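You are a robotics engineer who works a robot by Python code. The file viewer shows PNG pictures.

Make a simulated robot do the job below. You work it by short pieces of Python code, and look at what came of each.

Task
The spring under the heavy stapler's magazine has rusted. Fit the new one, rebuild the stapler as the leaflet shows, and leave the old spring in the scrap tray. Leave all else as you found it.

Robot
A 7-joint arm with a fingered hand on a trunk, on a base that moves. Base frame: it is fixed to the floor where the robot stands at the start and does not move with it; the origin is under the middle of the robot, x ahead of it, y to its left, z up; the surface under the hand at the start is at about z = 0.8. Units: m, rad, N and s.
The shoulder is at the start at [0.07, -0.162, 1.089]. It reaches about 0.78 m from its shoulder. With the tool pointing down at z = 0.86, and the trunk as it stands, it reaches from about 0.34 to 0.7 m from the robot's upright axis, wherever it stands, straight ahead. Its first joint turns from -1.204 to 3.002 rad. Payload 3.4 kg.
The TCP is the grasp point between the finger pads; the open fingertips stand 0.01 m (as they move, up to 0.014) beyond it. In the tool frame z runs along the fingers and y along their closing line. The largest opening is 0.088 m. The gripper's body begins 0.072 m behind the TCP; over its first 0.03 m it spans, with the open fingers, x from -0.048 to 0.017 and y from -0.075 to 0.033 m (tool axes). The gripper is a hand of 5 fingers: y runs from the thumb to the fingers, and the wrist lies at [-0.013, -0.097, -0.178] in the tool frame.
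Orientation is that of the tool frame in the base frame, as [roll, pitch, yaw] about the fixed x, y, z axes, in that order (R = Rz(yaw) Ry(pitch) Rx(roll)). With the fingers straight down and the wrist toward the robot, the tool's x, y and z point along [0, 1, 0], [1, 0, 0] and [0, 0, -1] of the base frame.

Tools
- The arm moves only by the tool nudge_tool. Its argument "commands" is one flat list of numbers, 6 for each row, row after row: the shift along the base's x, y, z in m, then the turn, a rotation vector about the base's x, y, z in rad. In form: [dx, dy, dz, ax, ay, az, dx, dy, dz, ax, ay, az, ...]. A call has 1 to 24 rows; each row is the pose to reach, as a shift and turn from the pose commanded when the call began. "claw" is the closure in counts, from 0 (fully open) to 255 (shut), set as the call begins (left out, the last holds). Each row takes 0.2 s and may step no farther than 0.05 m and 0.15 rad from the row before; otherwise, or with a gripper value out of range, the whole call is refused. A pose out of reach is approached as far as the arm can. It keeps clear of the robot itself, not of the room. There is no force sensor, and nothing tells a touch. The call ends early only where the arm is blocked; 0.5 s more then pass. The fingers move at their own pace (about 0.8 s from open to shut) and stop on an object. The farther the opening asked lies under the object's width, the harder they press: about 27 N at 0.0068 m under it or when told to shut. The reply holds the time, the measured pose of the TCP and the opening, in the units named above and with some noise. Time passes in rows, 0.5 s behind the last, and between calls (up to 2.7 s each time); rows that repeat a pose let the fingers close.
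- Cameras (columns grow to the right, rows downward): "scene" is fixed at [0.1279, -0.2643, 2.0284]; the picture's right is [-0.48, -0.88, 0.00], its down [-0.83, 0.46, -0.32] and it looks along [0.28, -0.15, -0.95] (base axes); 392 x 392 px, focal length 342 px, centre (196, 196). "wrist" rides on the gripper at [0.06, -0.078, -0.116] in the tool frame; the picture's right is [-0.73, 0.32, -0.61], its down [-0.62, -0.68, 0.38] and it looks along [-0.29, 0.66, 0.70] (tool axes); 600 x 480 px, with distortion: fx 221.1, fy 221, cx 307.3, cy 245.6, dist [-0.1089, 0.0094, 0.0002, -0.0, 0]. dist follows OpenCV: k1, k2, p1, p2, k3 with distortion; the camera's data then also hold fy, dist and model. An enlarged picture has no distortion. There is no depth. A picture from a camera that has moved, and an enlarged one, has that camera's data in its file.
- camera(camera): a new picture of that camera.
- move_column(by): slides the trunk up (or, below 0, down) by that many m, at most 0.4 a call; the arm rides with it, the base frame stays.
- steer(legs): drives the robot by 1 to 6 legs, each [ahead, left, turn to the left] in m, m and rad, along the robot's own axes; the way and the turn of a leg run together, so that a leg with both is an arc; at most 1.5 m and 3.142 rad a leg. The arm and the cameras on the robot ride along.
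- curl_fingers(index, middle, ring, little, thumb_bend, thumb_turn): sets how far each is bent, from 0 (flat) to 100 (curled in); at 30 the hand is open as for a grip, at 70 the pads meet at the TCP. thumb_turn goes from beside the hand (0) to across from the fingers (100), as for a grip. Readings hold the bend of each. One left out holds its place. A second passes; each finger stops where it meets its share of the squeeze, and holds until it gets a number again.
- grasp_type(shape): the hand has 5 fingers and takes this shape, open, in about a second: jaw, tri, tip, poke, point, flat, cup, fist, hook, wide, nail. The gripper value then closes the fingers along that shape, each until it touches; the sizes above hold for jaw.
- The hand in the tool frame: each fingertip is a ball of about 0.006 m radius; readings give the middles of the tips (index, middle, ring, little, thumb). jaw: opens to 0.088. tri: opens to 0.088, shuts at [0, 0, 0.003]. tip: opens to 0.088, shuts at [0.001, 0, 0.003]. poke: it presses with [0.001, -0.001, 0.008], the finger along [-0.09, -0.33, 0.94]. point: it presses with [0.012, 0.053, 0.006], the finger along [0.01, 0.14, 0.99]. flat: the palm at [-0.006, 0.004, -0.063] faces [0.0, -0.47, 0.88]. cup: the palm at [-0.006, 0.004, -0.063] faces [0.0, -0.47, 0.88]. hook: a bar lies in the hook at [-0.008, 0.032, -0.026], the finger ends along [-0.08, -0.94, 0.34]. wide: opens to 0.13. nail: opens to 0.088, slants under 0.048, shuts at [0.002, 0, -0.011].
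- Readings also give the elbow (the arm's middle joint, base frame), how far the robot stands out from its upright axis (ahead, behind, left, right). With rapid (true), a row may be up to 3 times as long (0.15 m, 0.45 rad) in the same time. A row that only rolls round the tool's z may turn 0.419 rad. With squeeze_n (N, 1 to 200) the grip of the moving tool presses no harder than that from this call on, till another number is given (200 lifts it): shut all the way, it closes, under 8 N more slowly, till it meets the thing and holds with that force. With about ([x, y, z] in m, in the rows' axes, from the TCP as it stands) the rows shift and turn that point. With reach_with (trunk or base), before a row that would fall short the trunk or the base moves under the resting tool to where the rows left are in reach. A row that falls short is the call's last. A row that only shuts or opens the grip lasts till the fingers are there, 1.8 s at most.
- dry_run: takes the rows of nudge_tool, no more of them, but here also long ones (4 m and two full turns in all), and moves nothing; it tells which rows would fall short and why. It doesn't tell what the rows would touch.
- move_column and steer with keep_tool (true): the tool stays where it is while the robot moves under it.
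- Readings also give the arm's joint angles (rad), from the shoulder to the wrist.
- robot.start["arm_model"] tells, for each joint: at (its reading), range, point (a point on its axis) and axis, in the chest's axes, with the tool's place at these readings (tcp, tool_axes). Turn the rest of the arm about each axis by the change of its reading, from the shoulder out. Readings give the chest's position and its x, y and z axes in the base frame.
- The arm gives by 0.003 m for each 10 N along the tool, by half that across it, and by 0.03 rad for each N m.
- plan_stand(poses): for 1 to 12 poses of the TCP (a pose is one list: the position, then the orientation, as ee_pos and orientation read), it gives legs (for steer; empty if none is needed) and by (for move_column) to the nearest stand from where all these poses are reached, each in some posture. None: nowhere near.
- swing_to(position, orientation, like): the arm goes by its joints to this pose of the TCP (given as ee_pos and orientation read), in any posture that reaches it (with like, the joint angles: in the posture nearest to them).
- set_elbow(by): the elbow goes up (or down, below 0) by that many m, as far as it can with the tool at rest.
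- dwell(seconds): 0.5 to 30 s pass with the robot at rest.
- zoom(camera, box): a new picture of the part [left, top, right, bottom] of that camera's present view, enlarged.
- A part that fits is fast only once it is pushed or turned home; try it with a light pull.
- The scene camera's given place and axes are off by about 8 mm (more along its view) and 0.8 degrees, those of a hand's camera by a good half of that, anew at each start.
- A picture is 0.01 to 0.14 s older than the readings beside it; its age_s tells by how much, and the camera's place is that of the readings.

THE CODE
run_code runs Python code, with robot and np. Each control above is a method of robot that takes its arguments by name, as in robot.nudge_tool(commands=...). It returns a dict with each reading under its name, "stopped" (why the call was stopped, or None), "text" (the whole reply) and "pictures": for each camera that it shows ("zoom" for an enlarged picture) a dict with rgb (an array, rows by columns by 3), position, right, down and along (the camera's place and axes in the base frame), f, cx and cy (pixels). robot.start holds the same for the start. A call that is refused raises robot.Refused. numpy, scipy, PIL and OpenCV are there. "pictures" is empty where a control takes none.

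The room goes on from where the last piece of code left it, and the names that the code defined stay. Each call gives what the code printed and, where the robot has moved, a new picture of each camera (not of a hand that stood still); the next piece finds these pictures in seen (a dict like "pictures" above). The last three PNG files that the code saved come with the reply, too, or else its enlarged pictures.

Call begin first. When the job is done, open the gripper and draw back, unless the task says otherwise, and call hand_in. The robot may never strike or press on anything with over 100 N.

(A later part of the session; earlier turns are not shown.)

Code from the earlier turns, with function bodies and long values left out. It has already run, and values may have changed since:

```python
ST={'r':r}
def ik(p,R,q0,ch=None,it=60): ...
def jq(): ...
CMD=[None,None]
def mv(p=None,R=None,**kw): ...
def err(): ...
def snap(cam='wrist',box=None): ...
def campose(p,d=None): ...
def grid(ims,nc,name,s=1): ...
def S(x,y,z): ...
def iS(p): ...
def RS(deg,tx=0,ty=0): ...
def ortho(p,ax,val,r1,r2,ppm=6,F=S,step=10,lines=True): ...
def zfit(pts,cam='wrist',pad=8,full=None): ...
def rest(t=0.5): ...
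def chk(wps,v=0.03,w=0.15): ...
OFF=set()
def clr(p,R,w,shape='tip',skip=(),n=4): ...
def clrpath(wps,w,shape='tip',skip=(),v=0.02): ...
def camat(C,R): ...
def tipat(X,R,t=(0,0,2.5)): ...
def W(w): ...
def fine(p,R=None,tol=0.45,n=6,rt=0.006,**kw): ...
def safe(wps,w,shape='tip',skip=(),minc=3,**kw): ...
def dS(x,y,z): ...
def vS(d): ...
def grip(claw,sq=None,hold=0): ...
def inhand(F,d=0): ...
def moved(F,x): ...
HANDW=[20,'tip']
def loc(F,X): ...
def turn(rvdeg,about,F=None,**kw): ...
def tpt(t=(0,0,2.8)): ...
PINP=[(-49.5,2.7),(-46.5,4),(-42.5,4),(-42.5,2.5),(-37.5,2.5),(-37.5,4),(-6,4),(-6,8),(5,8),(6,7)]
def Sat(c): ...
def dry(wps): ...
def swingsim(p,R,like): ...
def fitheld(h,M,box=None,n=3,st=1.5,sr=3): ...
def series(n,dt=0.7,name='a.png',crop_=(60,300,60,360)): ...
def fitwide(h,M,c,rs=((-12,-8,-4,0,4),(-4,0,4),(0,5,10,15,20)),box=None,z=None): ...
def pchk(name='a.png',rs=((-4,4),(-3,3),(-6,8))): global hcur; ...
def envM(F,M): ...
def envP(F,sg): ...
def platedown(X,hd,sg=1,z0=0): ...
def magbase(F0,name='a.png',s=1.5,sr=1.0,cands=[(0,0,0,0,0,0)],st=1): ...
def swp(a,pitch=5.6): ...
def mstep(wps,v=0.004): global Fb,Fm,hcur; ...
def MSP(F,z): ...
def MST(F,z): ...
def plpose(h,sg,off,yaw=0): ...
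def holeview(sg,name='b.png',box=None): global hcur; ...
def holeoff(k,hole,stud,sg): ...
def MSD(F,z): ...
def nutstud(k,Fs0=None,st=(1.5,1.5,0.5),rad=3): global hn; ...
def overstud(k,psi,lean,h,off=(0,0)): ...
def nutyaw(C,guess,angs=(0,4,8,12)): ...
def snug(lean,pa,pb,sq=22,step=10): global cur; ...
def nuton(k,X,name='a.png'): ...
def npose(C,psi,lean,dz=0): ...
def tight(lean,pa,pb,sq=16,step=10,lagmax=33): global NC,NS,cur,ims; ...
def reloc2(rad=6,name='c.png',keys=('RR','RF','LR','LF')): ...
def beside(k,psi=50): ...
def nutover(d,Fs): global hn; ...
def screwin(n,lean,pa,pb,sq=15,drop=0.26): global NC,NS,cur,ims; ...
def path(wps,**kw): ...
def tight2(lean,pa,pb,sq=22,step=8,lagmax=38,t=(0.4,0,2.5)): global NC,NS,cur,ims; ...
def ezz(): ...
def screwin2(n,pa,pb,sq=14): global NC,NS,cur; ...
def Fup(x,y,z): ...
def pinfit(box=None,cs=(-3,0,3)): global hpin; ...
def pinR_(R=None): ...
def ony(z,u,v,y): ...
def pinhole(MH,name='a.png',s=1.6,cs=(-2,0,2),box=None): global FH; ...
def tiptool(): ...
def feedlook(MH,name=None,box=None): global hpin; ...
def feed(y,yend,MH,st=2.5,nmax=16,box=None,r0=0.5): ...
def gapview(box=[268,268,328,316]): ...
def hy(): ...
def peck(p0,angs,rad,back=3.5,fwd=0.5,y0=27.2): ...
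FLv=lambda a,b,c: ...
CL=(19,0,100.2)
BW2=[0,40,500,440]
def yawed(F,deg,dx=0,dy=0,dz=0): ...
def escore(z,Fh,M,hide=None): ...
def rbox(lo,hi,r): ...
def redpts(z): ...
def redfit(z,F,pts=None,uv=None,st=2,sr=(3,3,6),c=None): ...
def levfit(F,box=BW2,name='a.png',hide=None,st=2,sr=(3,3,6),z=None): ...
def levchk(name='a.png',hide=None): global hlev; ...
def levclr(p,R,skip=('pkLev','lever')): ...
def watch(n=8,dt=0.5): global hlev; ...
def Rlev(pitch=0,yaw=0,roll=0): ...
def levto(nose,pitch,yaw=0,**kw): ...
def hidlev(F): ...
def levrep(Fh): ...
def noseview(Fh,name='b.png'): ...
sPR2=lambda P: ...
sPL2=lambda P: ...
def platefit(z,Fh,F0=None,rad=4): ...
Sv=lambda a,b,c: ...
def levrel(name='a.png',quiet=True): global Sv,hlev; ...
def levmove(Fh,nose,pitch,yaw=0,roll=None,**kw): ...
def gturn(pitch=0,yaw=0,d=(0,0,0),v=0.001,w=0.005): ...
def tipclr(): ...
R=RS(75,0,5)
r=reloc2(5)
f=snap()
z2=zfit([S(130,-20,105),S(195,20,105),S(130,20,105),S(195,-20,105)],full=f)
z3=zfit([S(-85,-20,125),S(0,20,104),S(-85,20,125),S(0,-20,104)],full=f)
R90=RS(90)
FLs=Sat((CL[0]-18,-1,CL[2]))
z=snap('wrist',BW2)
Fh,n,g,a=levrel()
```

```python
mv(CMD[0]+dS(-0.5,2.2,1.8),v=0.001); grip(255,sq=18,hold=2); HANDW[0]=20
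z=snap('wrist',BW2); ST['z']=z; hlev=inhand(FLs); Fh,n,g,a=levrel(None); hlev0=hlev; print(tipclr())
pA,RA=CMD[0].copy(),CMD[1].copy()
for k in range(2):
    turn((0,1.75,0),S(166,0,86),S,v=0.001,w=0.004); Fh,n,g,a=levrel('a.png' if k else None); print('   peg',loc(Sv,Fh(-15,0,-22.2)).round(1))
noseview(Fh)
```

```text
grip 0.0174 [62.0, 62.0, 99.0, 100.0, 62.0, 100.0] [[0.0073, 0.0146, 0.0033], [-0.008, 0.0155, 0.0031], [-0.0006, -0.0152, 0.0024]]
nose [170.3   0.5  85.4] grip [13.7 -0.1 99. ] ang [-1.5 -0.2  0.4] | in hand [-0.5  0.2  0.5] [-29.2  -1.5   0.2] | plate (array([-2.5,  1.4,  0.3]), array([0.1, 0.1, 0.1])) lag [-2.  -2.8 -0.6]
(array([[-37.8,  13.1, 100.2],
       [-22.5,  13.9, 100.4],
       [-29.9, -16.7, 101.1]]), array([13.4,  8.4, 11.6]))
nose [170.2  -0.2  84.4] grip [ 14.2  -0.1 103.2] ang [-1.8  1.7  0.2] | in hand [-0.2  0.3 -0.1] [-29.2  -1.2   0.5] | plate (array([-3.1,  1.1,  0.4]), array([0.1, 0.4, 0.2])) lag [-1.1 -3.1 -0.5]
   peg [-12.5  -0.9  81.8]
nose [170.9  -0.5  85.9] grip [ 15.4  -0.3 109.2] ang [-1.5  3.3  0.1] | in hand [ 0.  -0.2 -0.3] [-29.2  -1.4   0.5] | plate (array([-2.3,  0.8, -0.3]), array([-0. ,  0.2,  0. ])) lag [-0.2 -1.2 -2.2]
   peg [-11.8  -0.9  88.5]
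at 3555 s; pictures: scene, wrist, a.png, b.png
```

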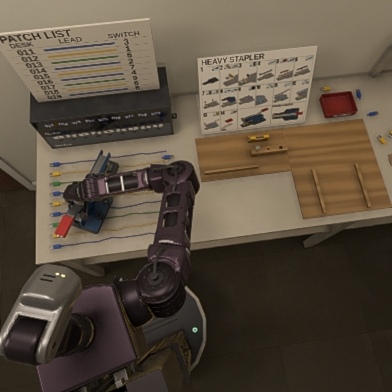

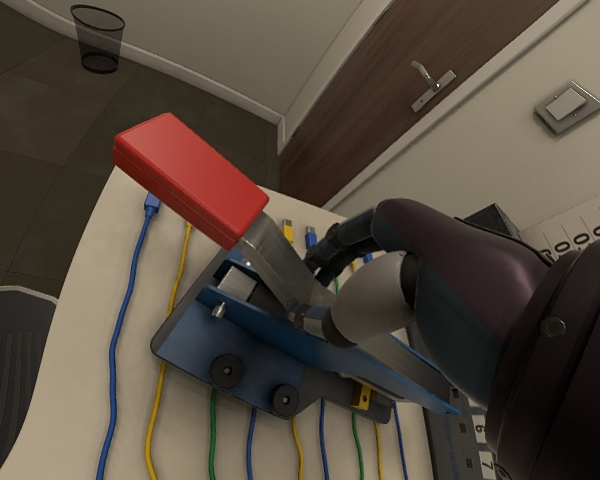

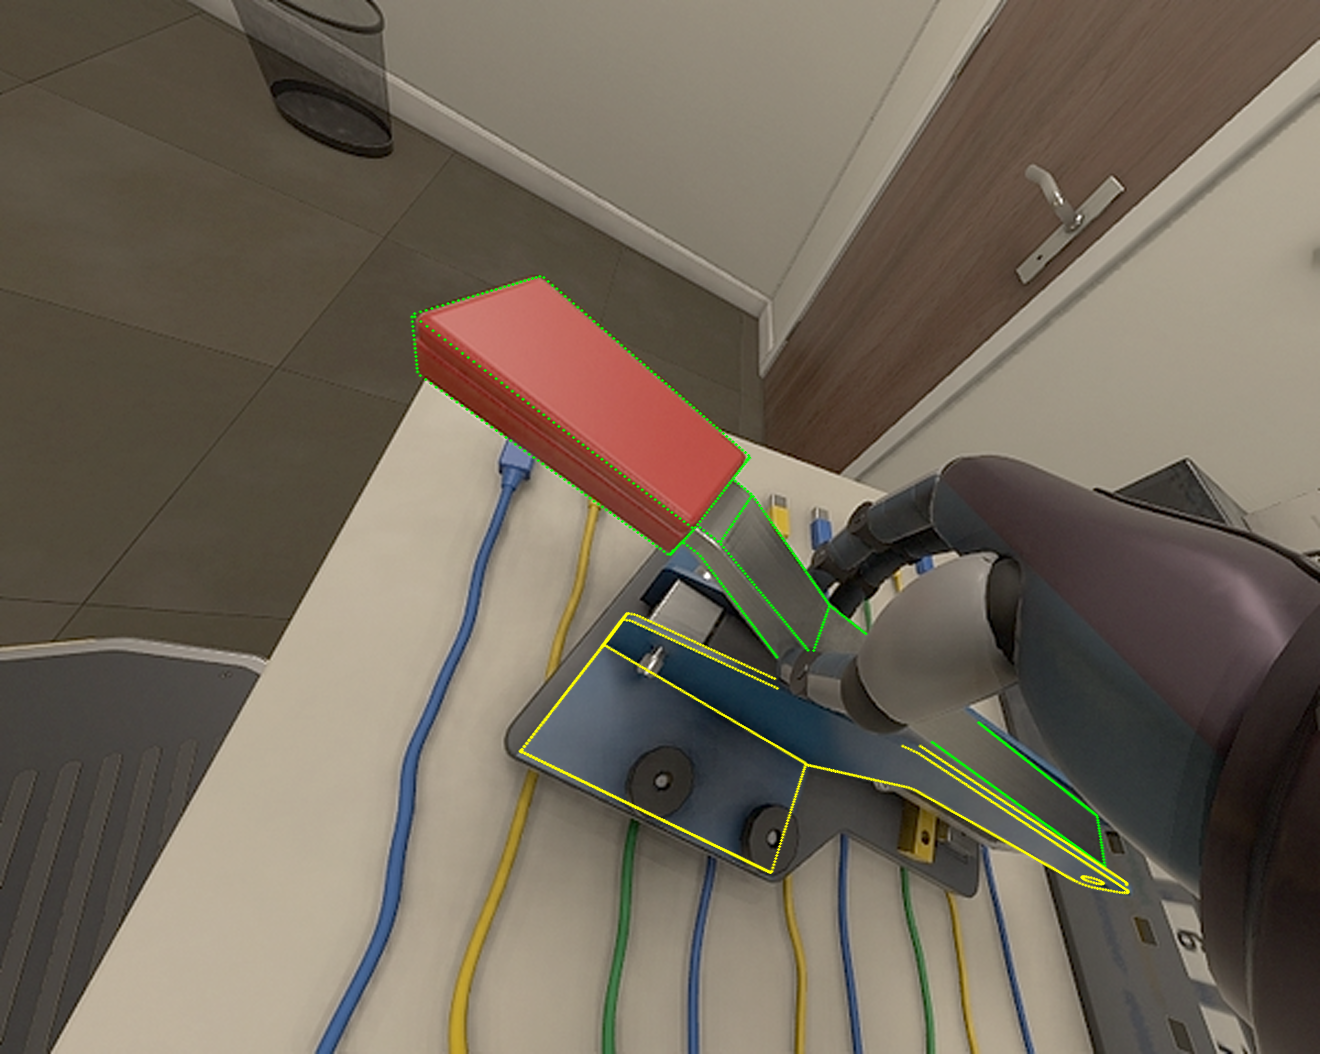

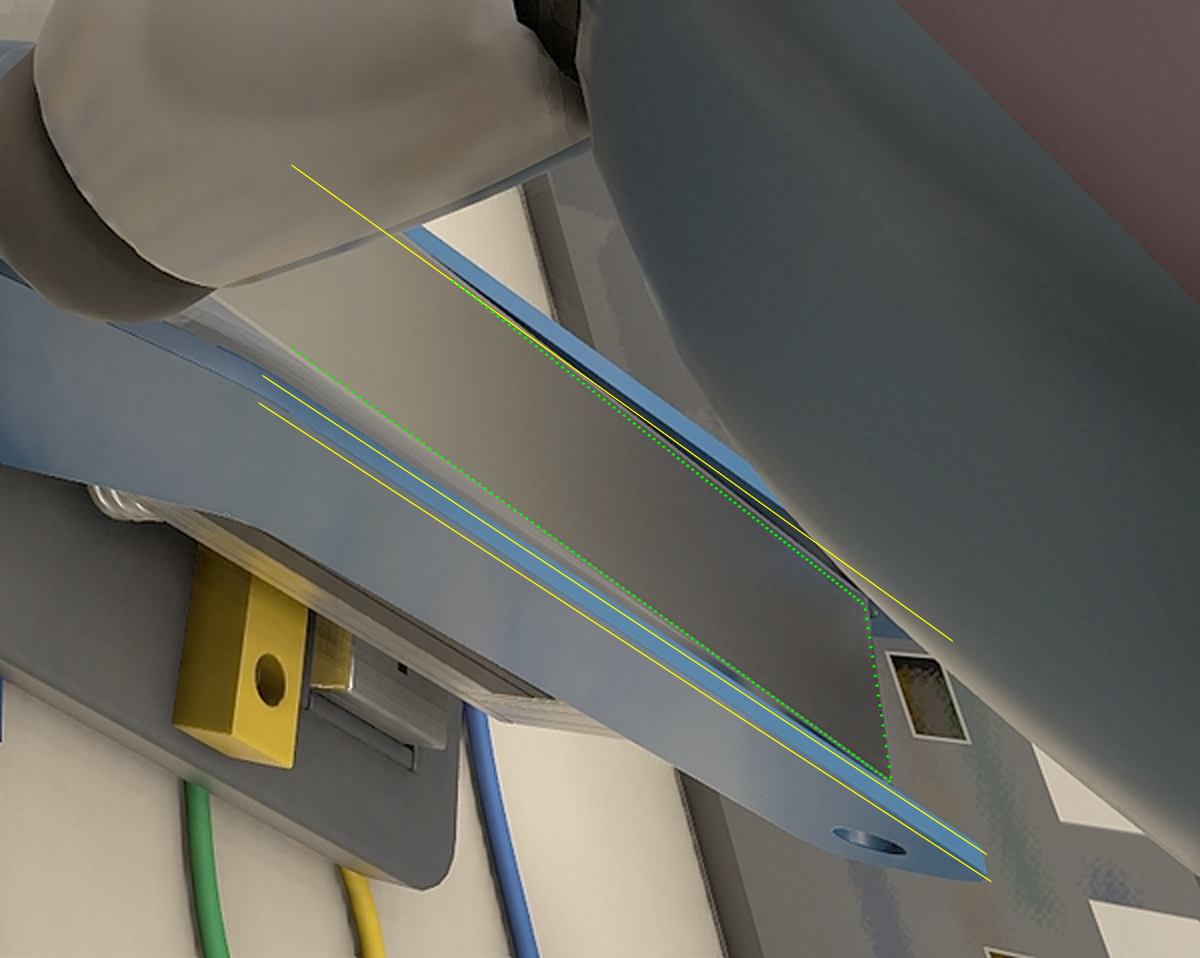

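```python
mv(CMD[0]+dS(9,0.4,0),v=0.001); Fh,n,g,a=levrel(None); print('   peg',loc(Sv,Fh(-15,0,-22.2)).round(1))
mv(CMD[0]+dS(8.3,0.4,0),v=0.001); Fh,n,g,a=levrel(None); print('   peg',loc(Sv,Fh(-15,0,-22.2)).round(1)); Fh,n,g,a=levrel(); print('   peg',loc(Sv,Fh(-15,0,-22.2)).round(1)); noseview(Fh)
```

```text
nose [179.    1.2  84.7] grip [ 23.7   0.9 108.5] ang [-1.8  3.5  0.3] | in hand [-0.2  0.  -0. ] [-29.3  -1.3   0.5] | plate (array([-2.3,  1.6, -0.2]), array([0. , 0.2, 0.1])) lag [ 0.1 -1.7 -1.7]
   peg [-3.7  0.1 87.9]
nose [187.3   1.   84.5] grip [ 32.2  -0.1 109.6] ang [-1.7  4.   0.6] | in hand [-0.2  0.3  0.1] [-29.4  -1.1   0.5] | plate (array([-2.7,  1.6, -0.6]), array([-0.1, -0.1, -0. ])) lag [-1.7 -2.5 -0.9]
   peg [ 4.7 -1.1 89.3]
nose [187.4   1.5  84. ] grip [ 32.3   0.2 109.2] ang [-1.7  4.   0.7] | in hand [-0.1  0.3  0.2] [-29.4  -1.1   0.5] | plate (array([-2.7,  1.4, -0.2]), array([-0. , -0.1, -0. ])) lag [-1.7 -2.5 -0.9]
   peg [ 4.8 -0.7 88.9]
at 3559 s; pictures: scene, wrist, a.png, b.png
```

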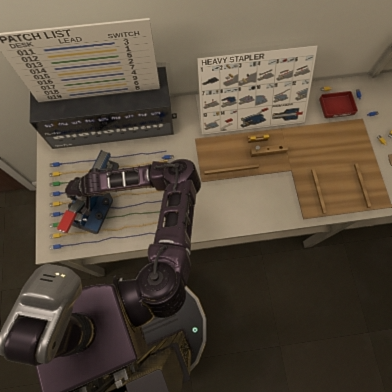

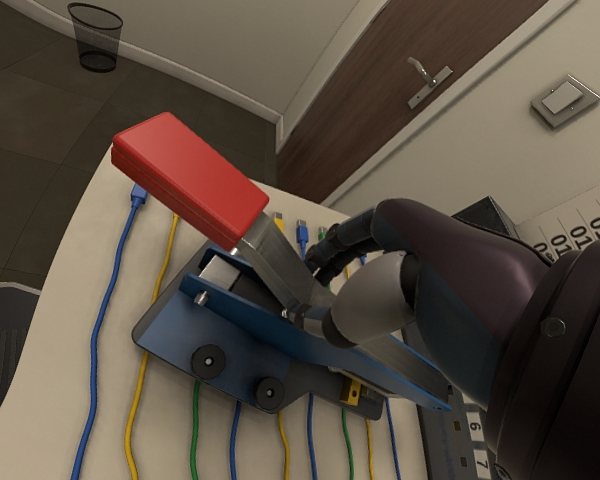

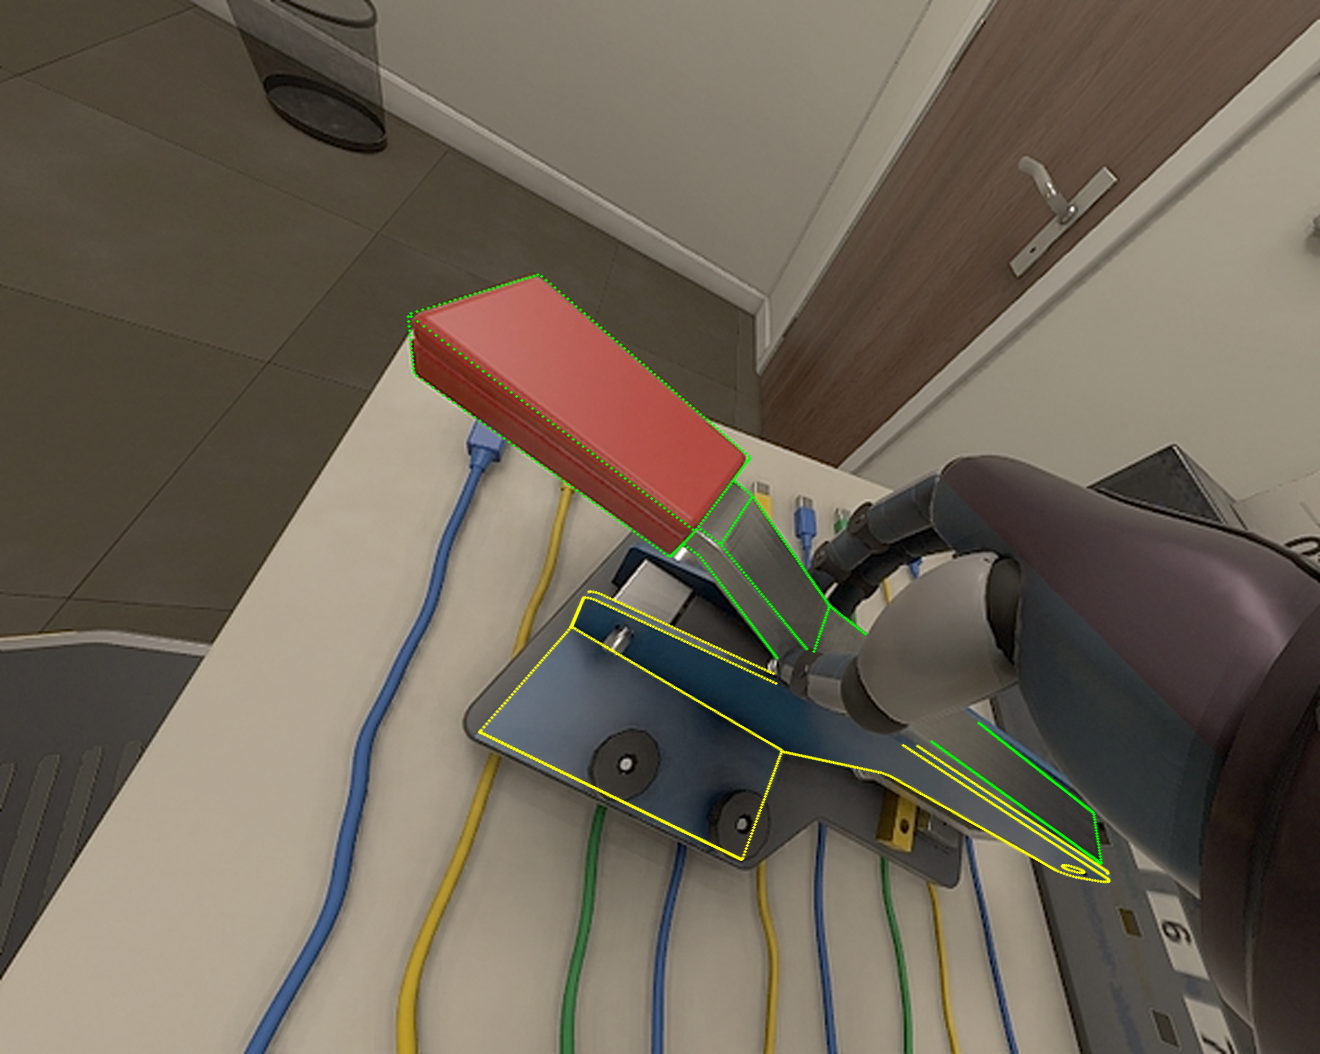

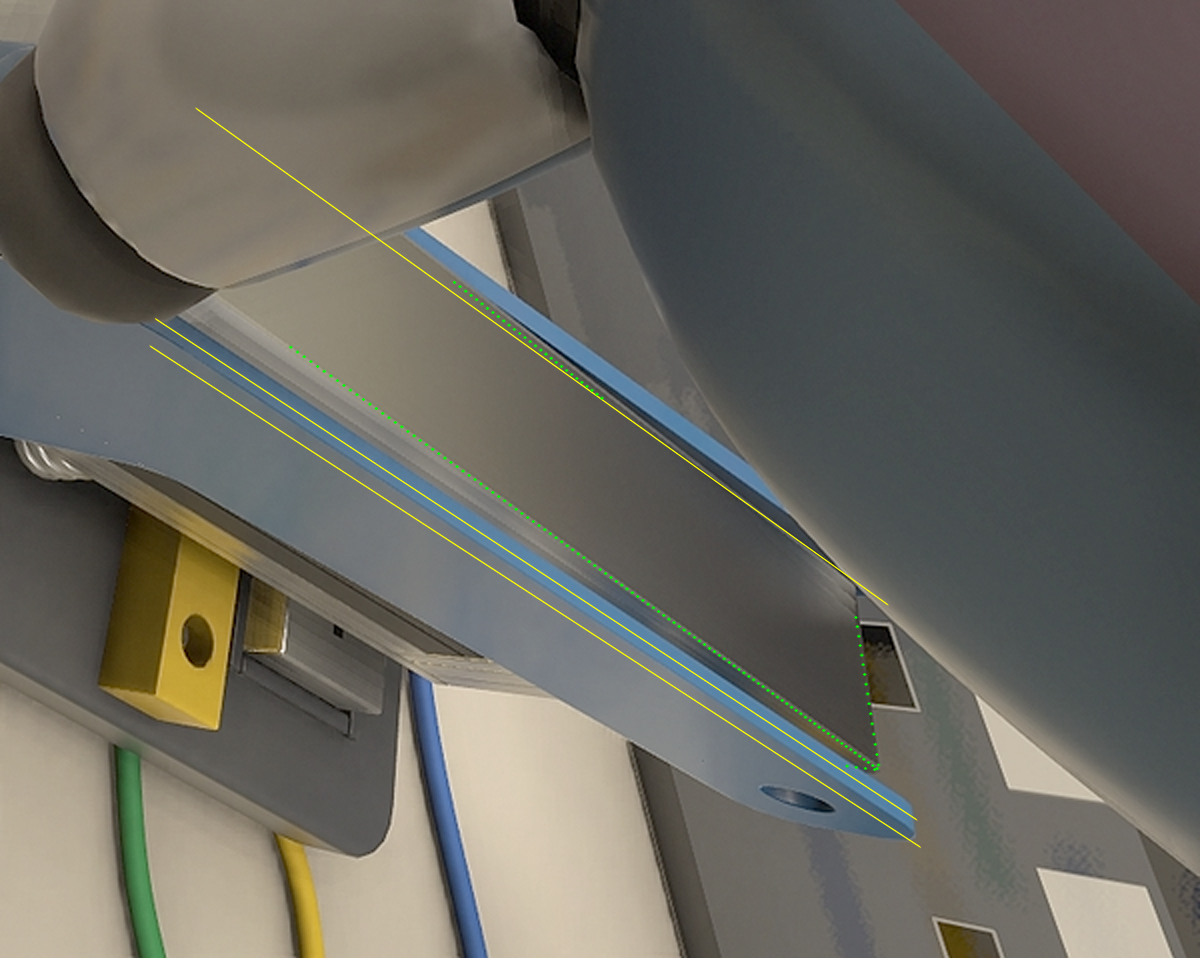

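```python
mv(CMD[0]+dS(1.0,1.2,0),v=0.001)
for k in range(4):
    turn((0,-0.95,0),S(166,0,86),S,v=0.001,w=0.004); Fh,n,g,a=levrel(None); print('   peg',loc(Sv,Fh(-15,0,-22.2)).round(1),tipclr()[1])
    if vS(err()[0])[2]>1.8: break
grid([ST['zb']['rgb']],1,'a.png'); noseview(Fh)
```

```text
nose [189.1   0.8  84.7] grip [ 33.6   1.5 107.3] ang [-1.6  3.1 -0.1] | in hand [ 0.1  0.4 -0.8] [-29.1  -1.    0.6] | plate (array([-1.7,  1.2, -0.2]), array([-0., -0., -0.])) lag [-0.2 -2.7  0.3]
   peg [ 6.4  0.9 86.6] [15.9 10.4 13.7]
nose [189.    0.5  84.2] grip [ 33.2   1.3 104.9] ang [-1.9  2.4 -0.1] | in hand [ 0.   0.5 -0.9] [-29.1  -0.8   0.6] | plate (array([-1.8,  0.9, -0.2]), array([ 0. , -0.1, -0. ])) lag [-0.7 -1.5  0.7]
   peg [ 6.3  0.7 83.8] [13.7  8.4 11.8]
nose [188.4   0.2  84.9] grip [ 32.2   0.9 102.9] ang [-1.2  1.4 -0.1] | in hand [ 0.6  0.7 -0.9] [-29.1  -0.8   0.6] | plate (array([-2.7,  0.4, -1.1]), array([-0. , -0.2, -0.1])) lag [-1.2 -1.8 -0.7]
   peg [ 5.7  0.5 81.3] [9.8 4.9 8. ]
nose [188.5   1.   82.8] grip [32.   2.1 97.6] ang [-1.4  0.3 -0.2] | in hand [ 0.4  0.6 -0.7] [-29.1  -0.9   1.1] | plate (array([-1.7,  0.7,  0.7]), array([0.3, 0.5, 0.2])) lag [-0.7 -1.9  0. ]
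   peg [ 5.9  1.6 75.6] [7.7 2.8 5.9]
at 3565 s; pictures: scene, wrist, a.png, b.png
```

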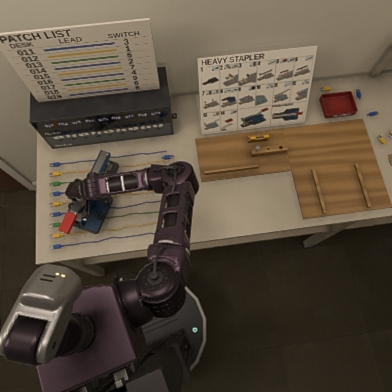

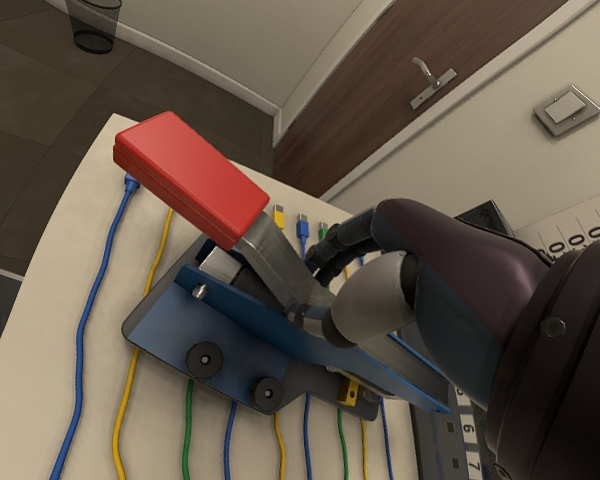

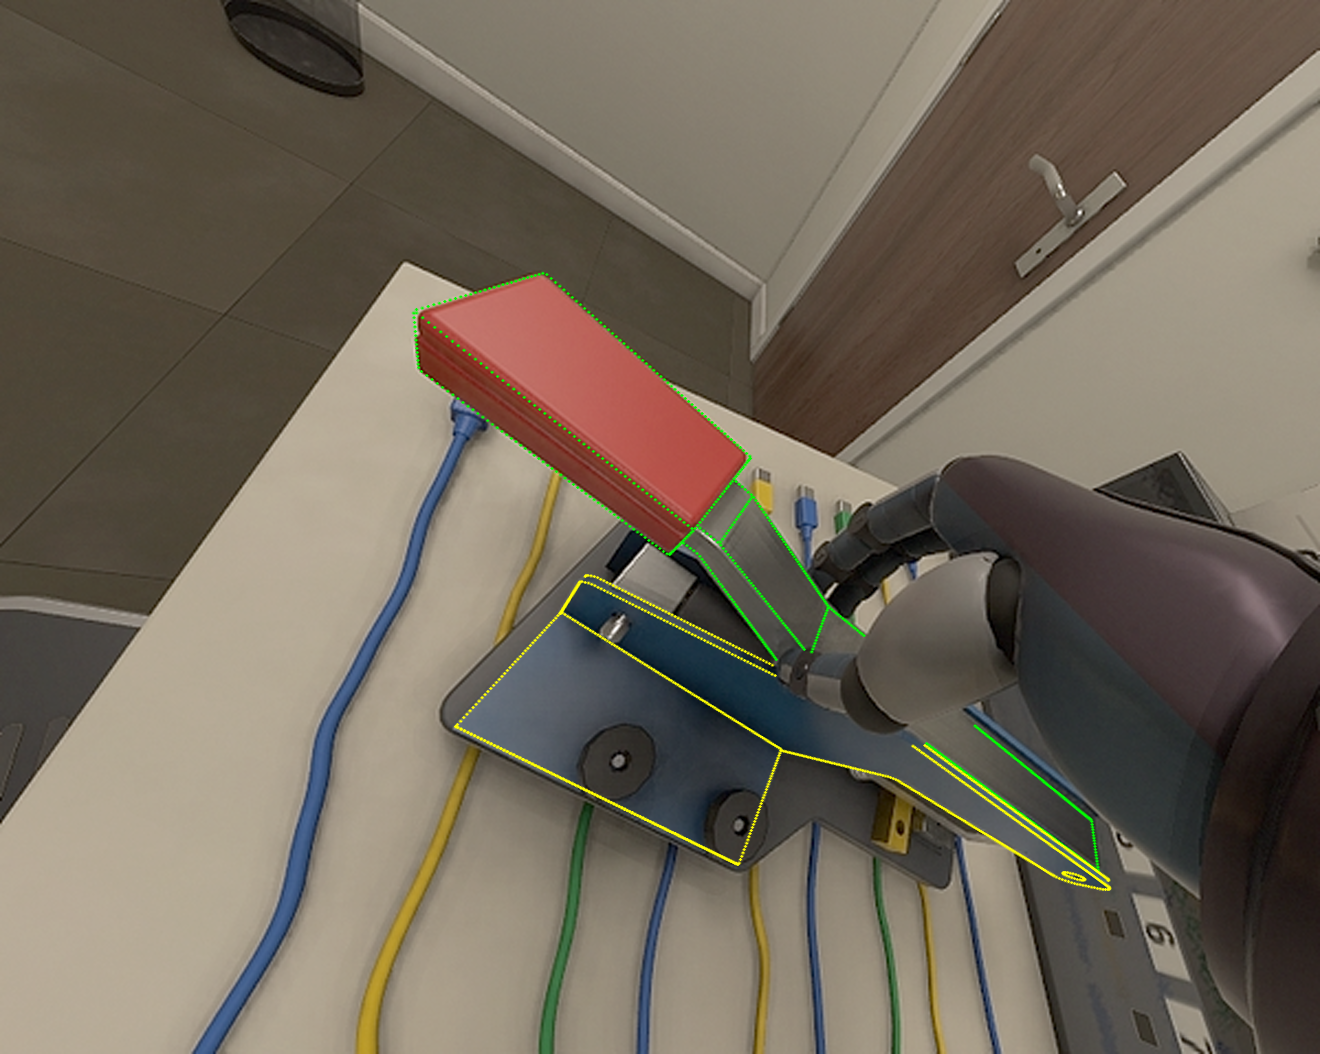

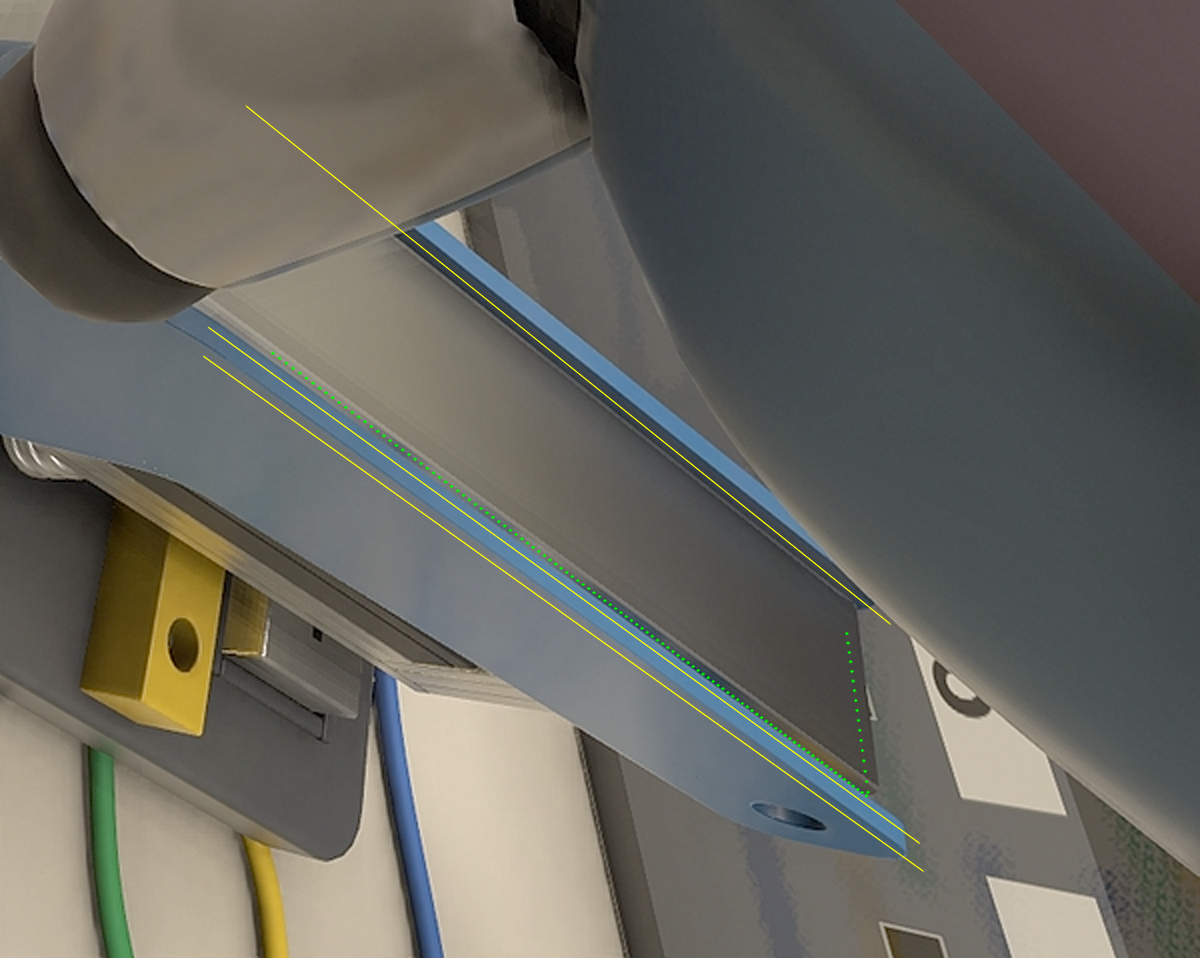

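```python
mv(CMD[0]+dS(0,0,-1.5),v=0.001); Fh,n,g,a=levrel(None)
grip(W(36),hold=2); HANDW[0]=36; rest(); Fh,n,g,a=levrel(None)
mv(CMD[0]+dS(0,0,35),v=0.004); OFF.discard('lever')
R=RS(75,0,5); safe([(camat(S(60,-3,330),R),R)],36,'tri'); rest(); r=reloc2(5); print(r)
f=snap(); z=zfit([S(-170,0,130),S(195,0,105),S(0,70,20),S(0,-70,20)],full=f); z2=zfit([S(130,-20,105),S(195,20,105),S(130,20,105),S(195,-20,105)],full=f); z3=zfit([S(-85,-20,125),S(0,20,104),S(-85,20,125),S(0,-20,104)],full=f)
grid([ortho(z2,'z',104,(130,200),(-22,22),10,step=5),ortho(z3,'z',104,(-50,20),(-22,22),10,step=5)],2,'b.png'); print(iS(campose(z2)[0]))
```

```text
nose [188.6   2.9  80.7] grip [32.3  2.6 96.8] ang [-0.7  0.7  0.2] | in hand [ 1.   0.7 -0.5] [-28.9  -1.6   1.7] | plate (array([-2.1,  0.5, -0.1]), array([0.1, 0.1, 0.1])) lag [ 0.4 -1.7  0.3]
grip 0.0363 [53.0, 54.0, 96.0, 97.0, 53.0, 100.0] [[0.0082, 0.0242, 0.0026], [-0.0067, 0.024, 0.0026], [0.0005, -0.0251, 0.0028]]
nose [188.7   3.5  80.6] grip [32.6  1.1 98.6] ang [-0.8  1.4  1. ] | in hand [0.7 0.9 0.1] [-28.6  -1.    1.1] | plate (array([-2.5,  1.8, -0.4]), array([-0.1, -0.3, -0.1])) lag [ 1.7 -1.7 -1.7]
fit2d [-0.99  1.6  -0.09] [ 0.   0.2  0.   0.1 -0.  -0.1 -0.  -0.2]
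[-0.9922  1.5972 -0.0921]
[ 60.4685  -3.9802 327.7999]
at 3572 s; pictures: scene, wrist, c.png, b.png
```

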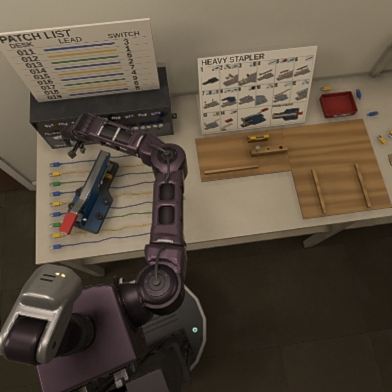

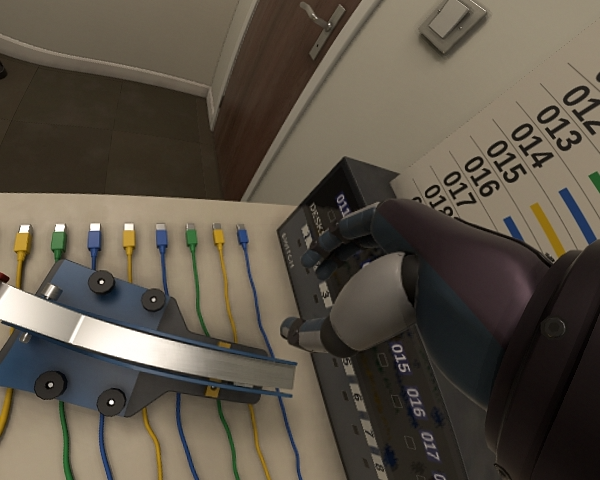

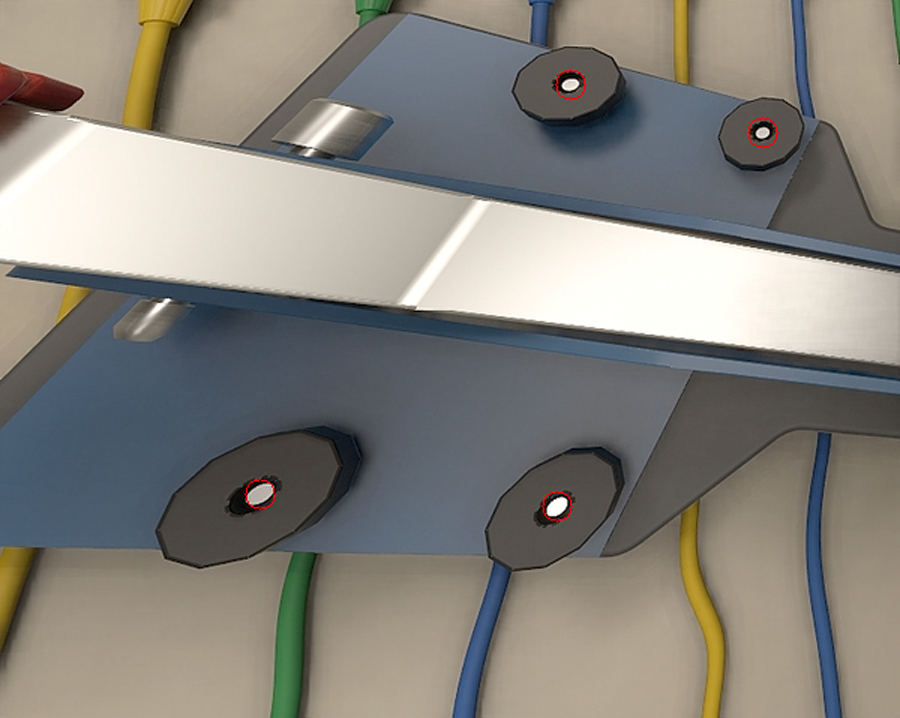

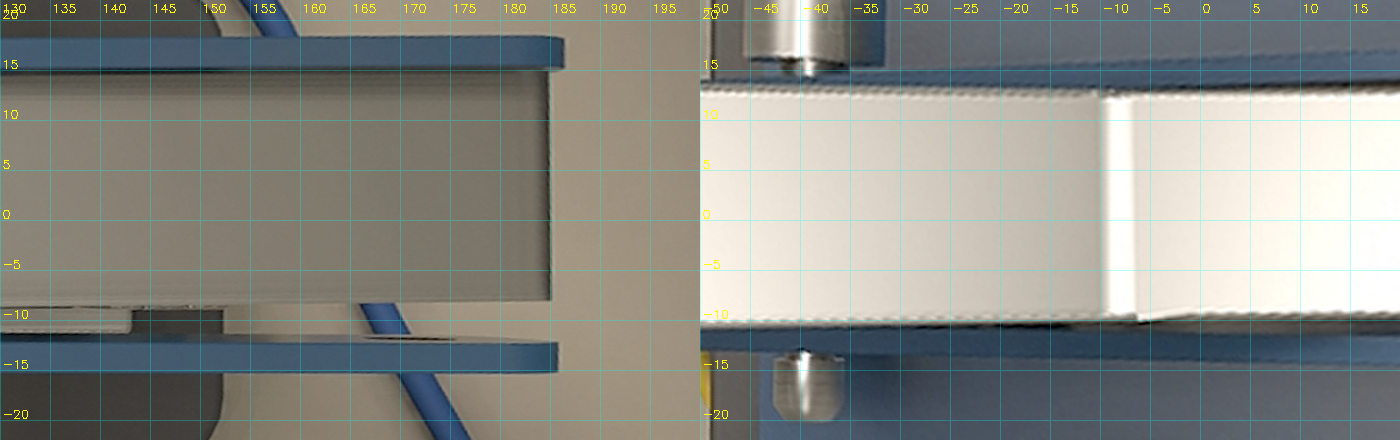

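```python
def camuv(R,C,X):
    "pixel of X for a wrist camera at C with the tool at R (no distortion)"
    right=R@np.array([-0.73,0.32,-0.61]);dn=R@np.array([-0.62,-0.68,0.38]);al=R@np.array([-0.29,0.66,0.70]); d=X-C
    return (307+221*d@right/(d@al),245+221*d@dn/(d@al)) if d@al>0 else (-999,-999)
def viewsearch(C,X,n=6,w=36,shape='tri'):
    out=[]; q0=jq()
    for psi in range(-60,181,20):
        for tx in range(-80,81,20):
            for ty in (-40,-20,0,20,40):
                R=RS(psi,tx,ty); u,v=camuv(R,C,X)
                if not(110<u<270 and 130<v<380 or 270<=u<400 and 90<v<175): continue
                p=camat(C,R); k=clr(p,R,w,shape,n=1)[0]
                if k[0]<8: continue
                q,e,m=ik(p,R,q0,it=40)
                if e<2e-3 and m>0.15: out.append((round(float(np.abs(q-q0).max()),2),psi,tx,ty,int(u),int(v),k,round(float(m),2),iS(p).round().tolist()))
    out.sort()
    for o in out[:n]: print(o)
    return out
o=viewsearch(S(176.5,-170,95),S(176.5,0,95))
```

```text
(0.96, 100, 20, -40, 344, 118, (14.2, 'middle', 'switch'), 0.94, [274.0, -63.0, 71.0])
(1.28, 100, 40, -40, 266, 154, (24.4, 'middle', 'switch'), 0.89, [261.0, -51.0, 110.0])
(1.56, 120, 60, -40, 237, 216, (37.3, 'index', 'plateR'), 0.67, [219.0, -38.0, 143.0])
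(1.58, 80, 40, -20, 222, 137, (10.2, 'middle', 'switch'), 0.41, [273.0, -61.0, 76.0])
(1.59, 180, 80, -20, 207, 332, (8.3, 'index', 'plateR'), 0.64, [122.0, -36.0, 122.0])
(1.69, 100, 60, -40, 188, 187, (41.6, 'thumb', 'switch'), 0.54, [247.0, -53.0, 151.0])
at 3572 s; pictures: none, as the robot has not moved
```

```python
R=RS(100,50,-40); C=S(176.5,-175,95); p=camat(C,R); print(camuv(R,C,S(176.5,0,95)),iS(p))
w=[(S(150,-60,260),RS(90,15,-10)),(p+[0,0,0.06],R),(p,R)]; print(chk(w),clrpath(w,36,'tri'))
safe(w,36,'tri',minc=8); rest()
f=snap(); z=zfit([S(160,-16,80),S(193,-16,110),S(160,-16,110),S(193,-16,80)],full=f); z1=zfit([S(60,-16,10),S(193,-16,110),S(60,-16,110),S(193,-16,10)],full=f); print(iS(campose(z)[0]))
grid([ortho(z,'y',-16,(160,195),(78,112),20,step=5),ortho(z1,'y',-11,(50,200),(10,115),6.5,step=10)],2,'a.png')
```

```text
(np.float64(228.9166550527263), np.float64(171.13772145216052)) [254.2974 -55.0461 130.0829]
(0.623, 0.959, array([ 0.82,  0.7 , -1.39,  0.88,  0.65,  0.73, -0.2 ])) (12.2, 'wrist', 'plateR')
[ 177.6899 -177.5684   90.5803]
at 3575 s; pictures: scene, wrist, a.png
```

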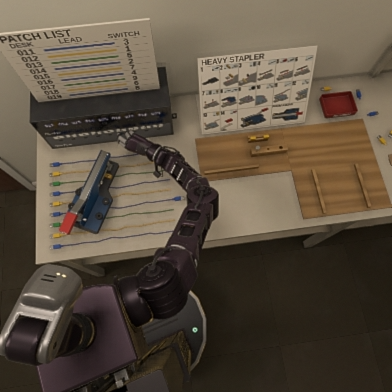

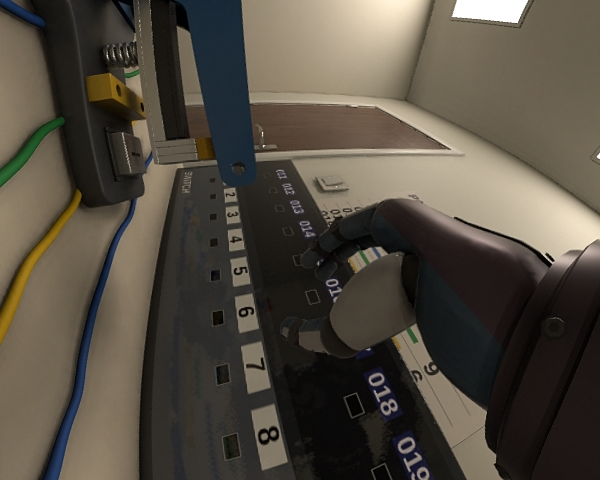

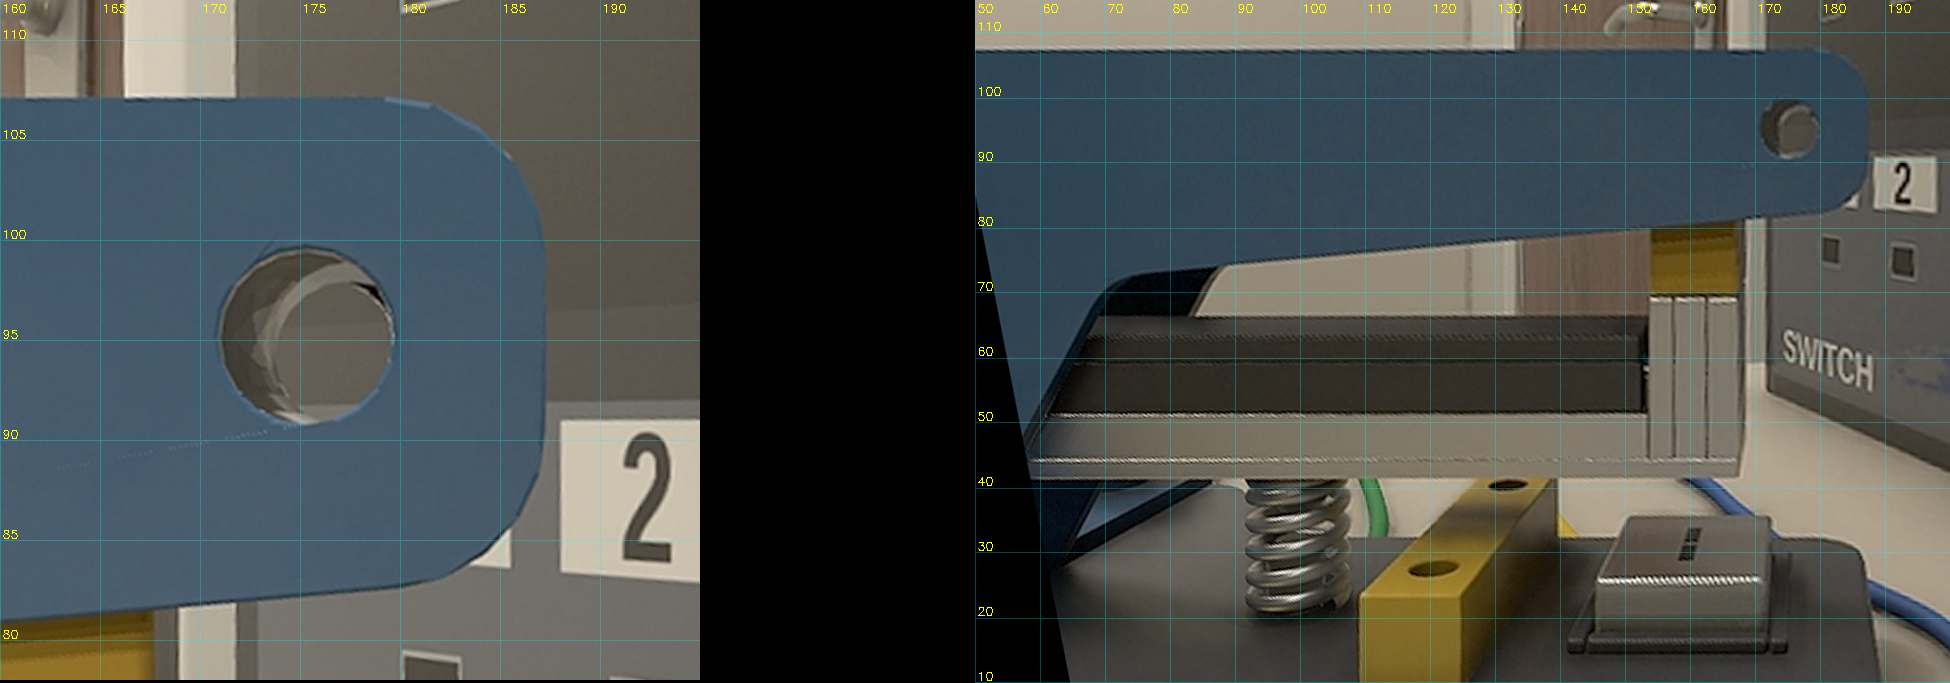

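```python
print(PINP)
VIEWF=(p.copy(),R.copy())
OFF.add('lever')
w=[(CMD[0]+[0,0,0.06],None),(S(150,-60,260),RS(90,15,-10)),(tipat(S(10,0,200),R90),R90),(tipat(S(-11,1,125),R90),R90)]
safe(w,36,'tri',minc=8); rest()
fine(tipat(S(-11,2,100.5),R90),R90,v=0.002,n=0); rest(); FLs=Sat((CL[0]+1,1,CL[2])); z=snap('wrist',BW2); ST['z']=z; hlev=inhand(FLs); Fh,n,g,a=levrel(None); print(loc(Sv,tpt()),iS(tpt()),tipclr())
a_=loc(Fh,tpt()); mv(CMD[0]+dS(0,-1.3-a_[1],0.8-a_[2]),v=0.001); hlev=inhand(FLs); Fh,n,g,a=levrel(); print(tipclr())
```

```text
[(-49.5, 2.7), (-46.5, 4), (-42.5, 4), (-42.5, 2.5), (-37.5, 2.5), (-37.5, 4), (-6, 4), (-6, 8), (5, 8), (6, 7)]
nose [188.7   0.9  84.7] grip [32.1  0.8 98. ] ang [-1.3 -0.3  0.1] | in hand [ 0.4 -0.  -0.2] [-30.6  -0.6   0.1] | plate (array([-2.6,  0.8,  0.1]), array([0.1, 0.2, 0.1])) lag [-0.8 -0.9 -2.3]
[-9.4906  0.1171 97.9318] [-12.0256   0.7713  98.2005] (array([[-19.9,  25.3,  98.2],
       [ -5. ,  25. ,  98.1],
       [-12.4, -24. ,  97.8]]), array([8.9, 5.2, 5.8]))
nose [189.1   0.8  85.4] grip [32.6  0.5 99.4] ang [-0.9 -0.1  0.2] | in hand [ 0.7 -0.1 -0.2] [-30.2  -1.3   0.6] | plate (array([-1.6,  0.4,  0.2]), array([ 0.1, -0. ,  0. ])) lag [-0.6 -0.7 -0.6]
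(array([[-19.7,  24.9, 100.6],
       [ -4.8,  24.6, 100.5],
       [-12.2, -24.4, 100.2]]), array([10.4,  6.3,  7.7]))
at 3583 s; pictures: scene, wrist, a.png
```

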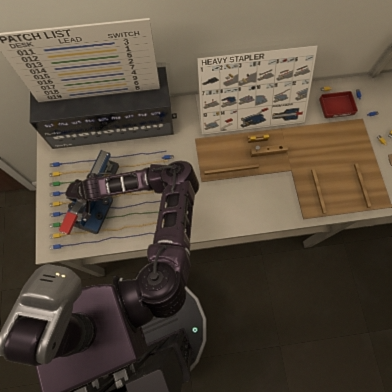

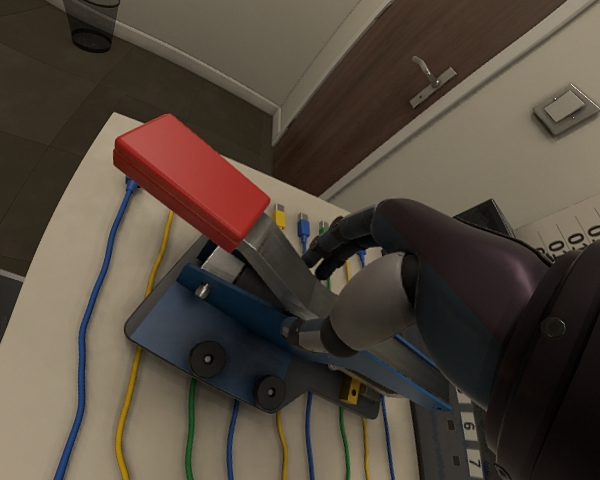

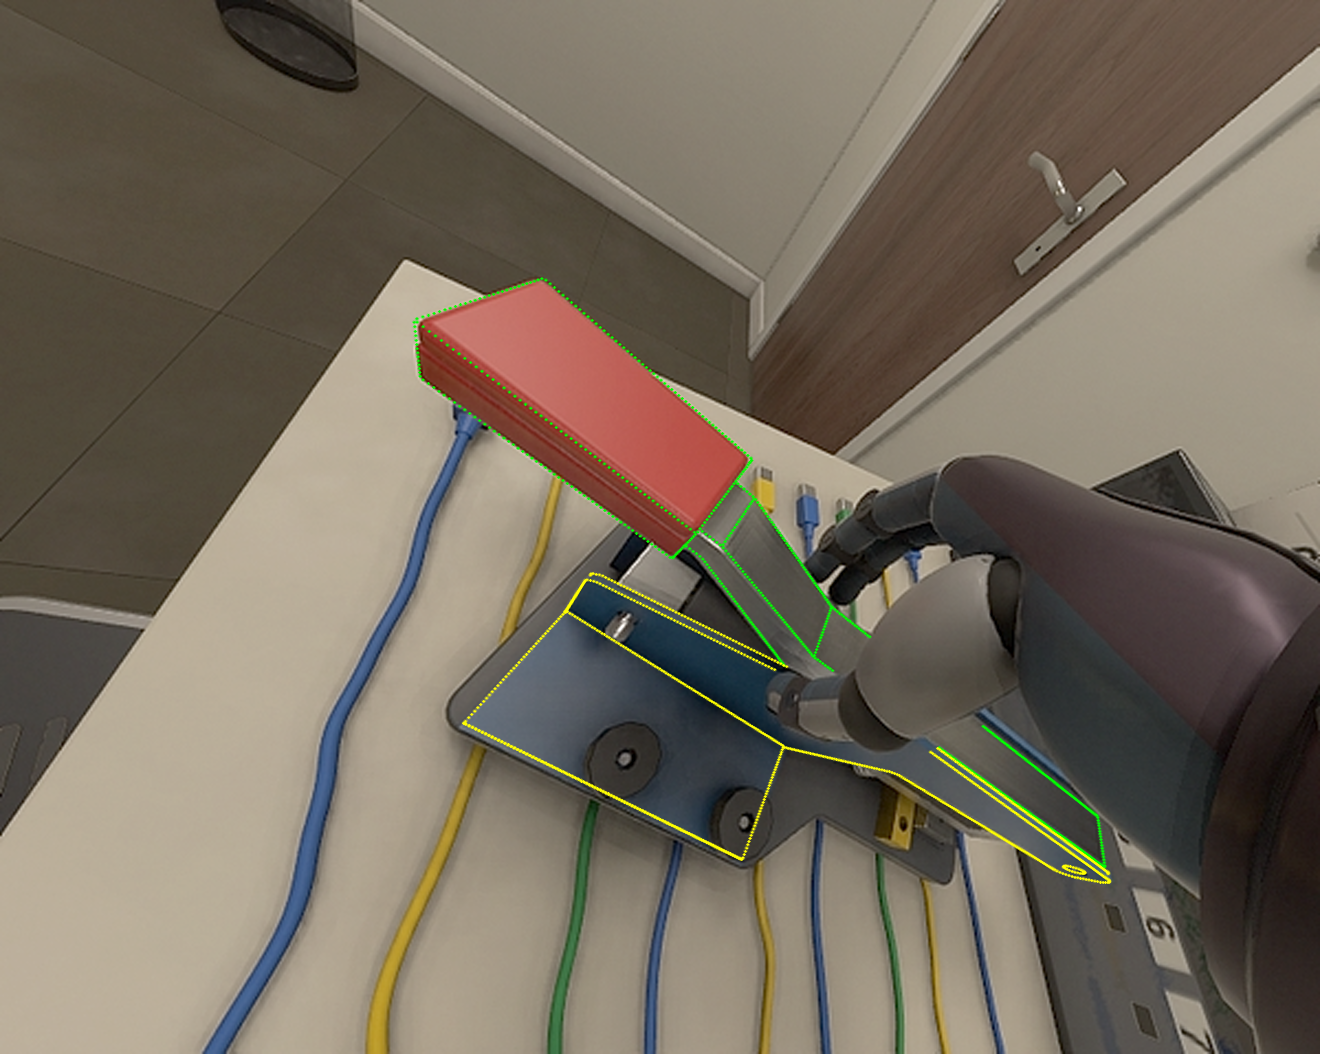

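```python
BNN=[405,375,470,427]
def nz():
    z=snap('wrist',BNN); return ortho(z,'z',103,(160,200),(-22,18),14,step=5,F=Sv)
ims=[nz()]
grip(255,sq=14,hold=2); HANDW[0]=20; Fh,n,g,a=levrel(None)
mv(CMD[0]+dS(0,0,1.5),v=0.001); mv(CMD[0]+dS(-1.8,-0.5,0),v=0.0005); Fh,n,g,a=levrel(None); Fh,n,g,a=levrel(None); ims.append(nz()); grid(ims,2,'a.png')
```

```text
grip 0.0176 [62.0, 62.0, 99.0, 100.0, 61.0, 100.0] [[0.0077, 0.0152, 0.0034], [-0.008, 0.0146, 0.0028], [-0.0004, -0.0165, 0.0019]]
nose [188.9   2.   83.3] grip [32.5  0.6 98.6] ang [-0.9  0.4  0.6] | in hand [0.6 0.3 0.2] [-30.2  -1.    1.1] | plate (array([-1.7,  0.5, -0.1]), array([ 0. , -0.1, -0. ])) lag [-0.7 -0.4 -0.7]
nose [187.9   2.   83. ] grip [31.7 -0.3 99.5] ang [-1.3  0.8  1. ] | in hand [0.3 0.7 0.6] [-30.2  -1.    1.5] | plate (array([-2.8,  1.1, -0.3]), array([ 0.1, -0.1,  0. ])) lag [-0.5 -2.7 -1.1]
nose [187.7   2.9  82.1] grip [31.5  0.  99.2] ang [-1.   1.1  1.1] | in hand [0.5 0.9 0.7] [-30.1  -1.4   1.9] | plate (array([-2.8,  1.2, -0.6]), array([-0., -0.,  0.])) lag [-0.5 -2.7 -1.1]
at 3587 s; pictures: scene, wrist, a.png
```

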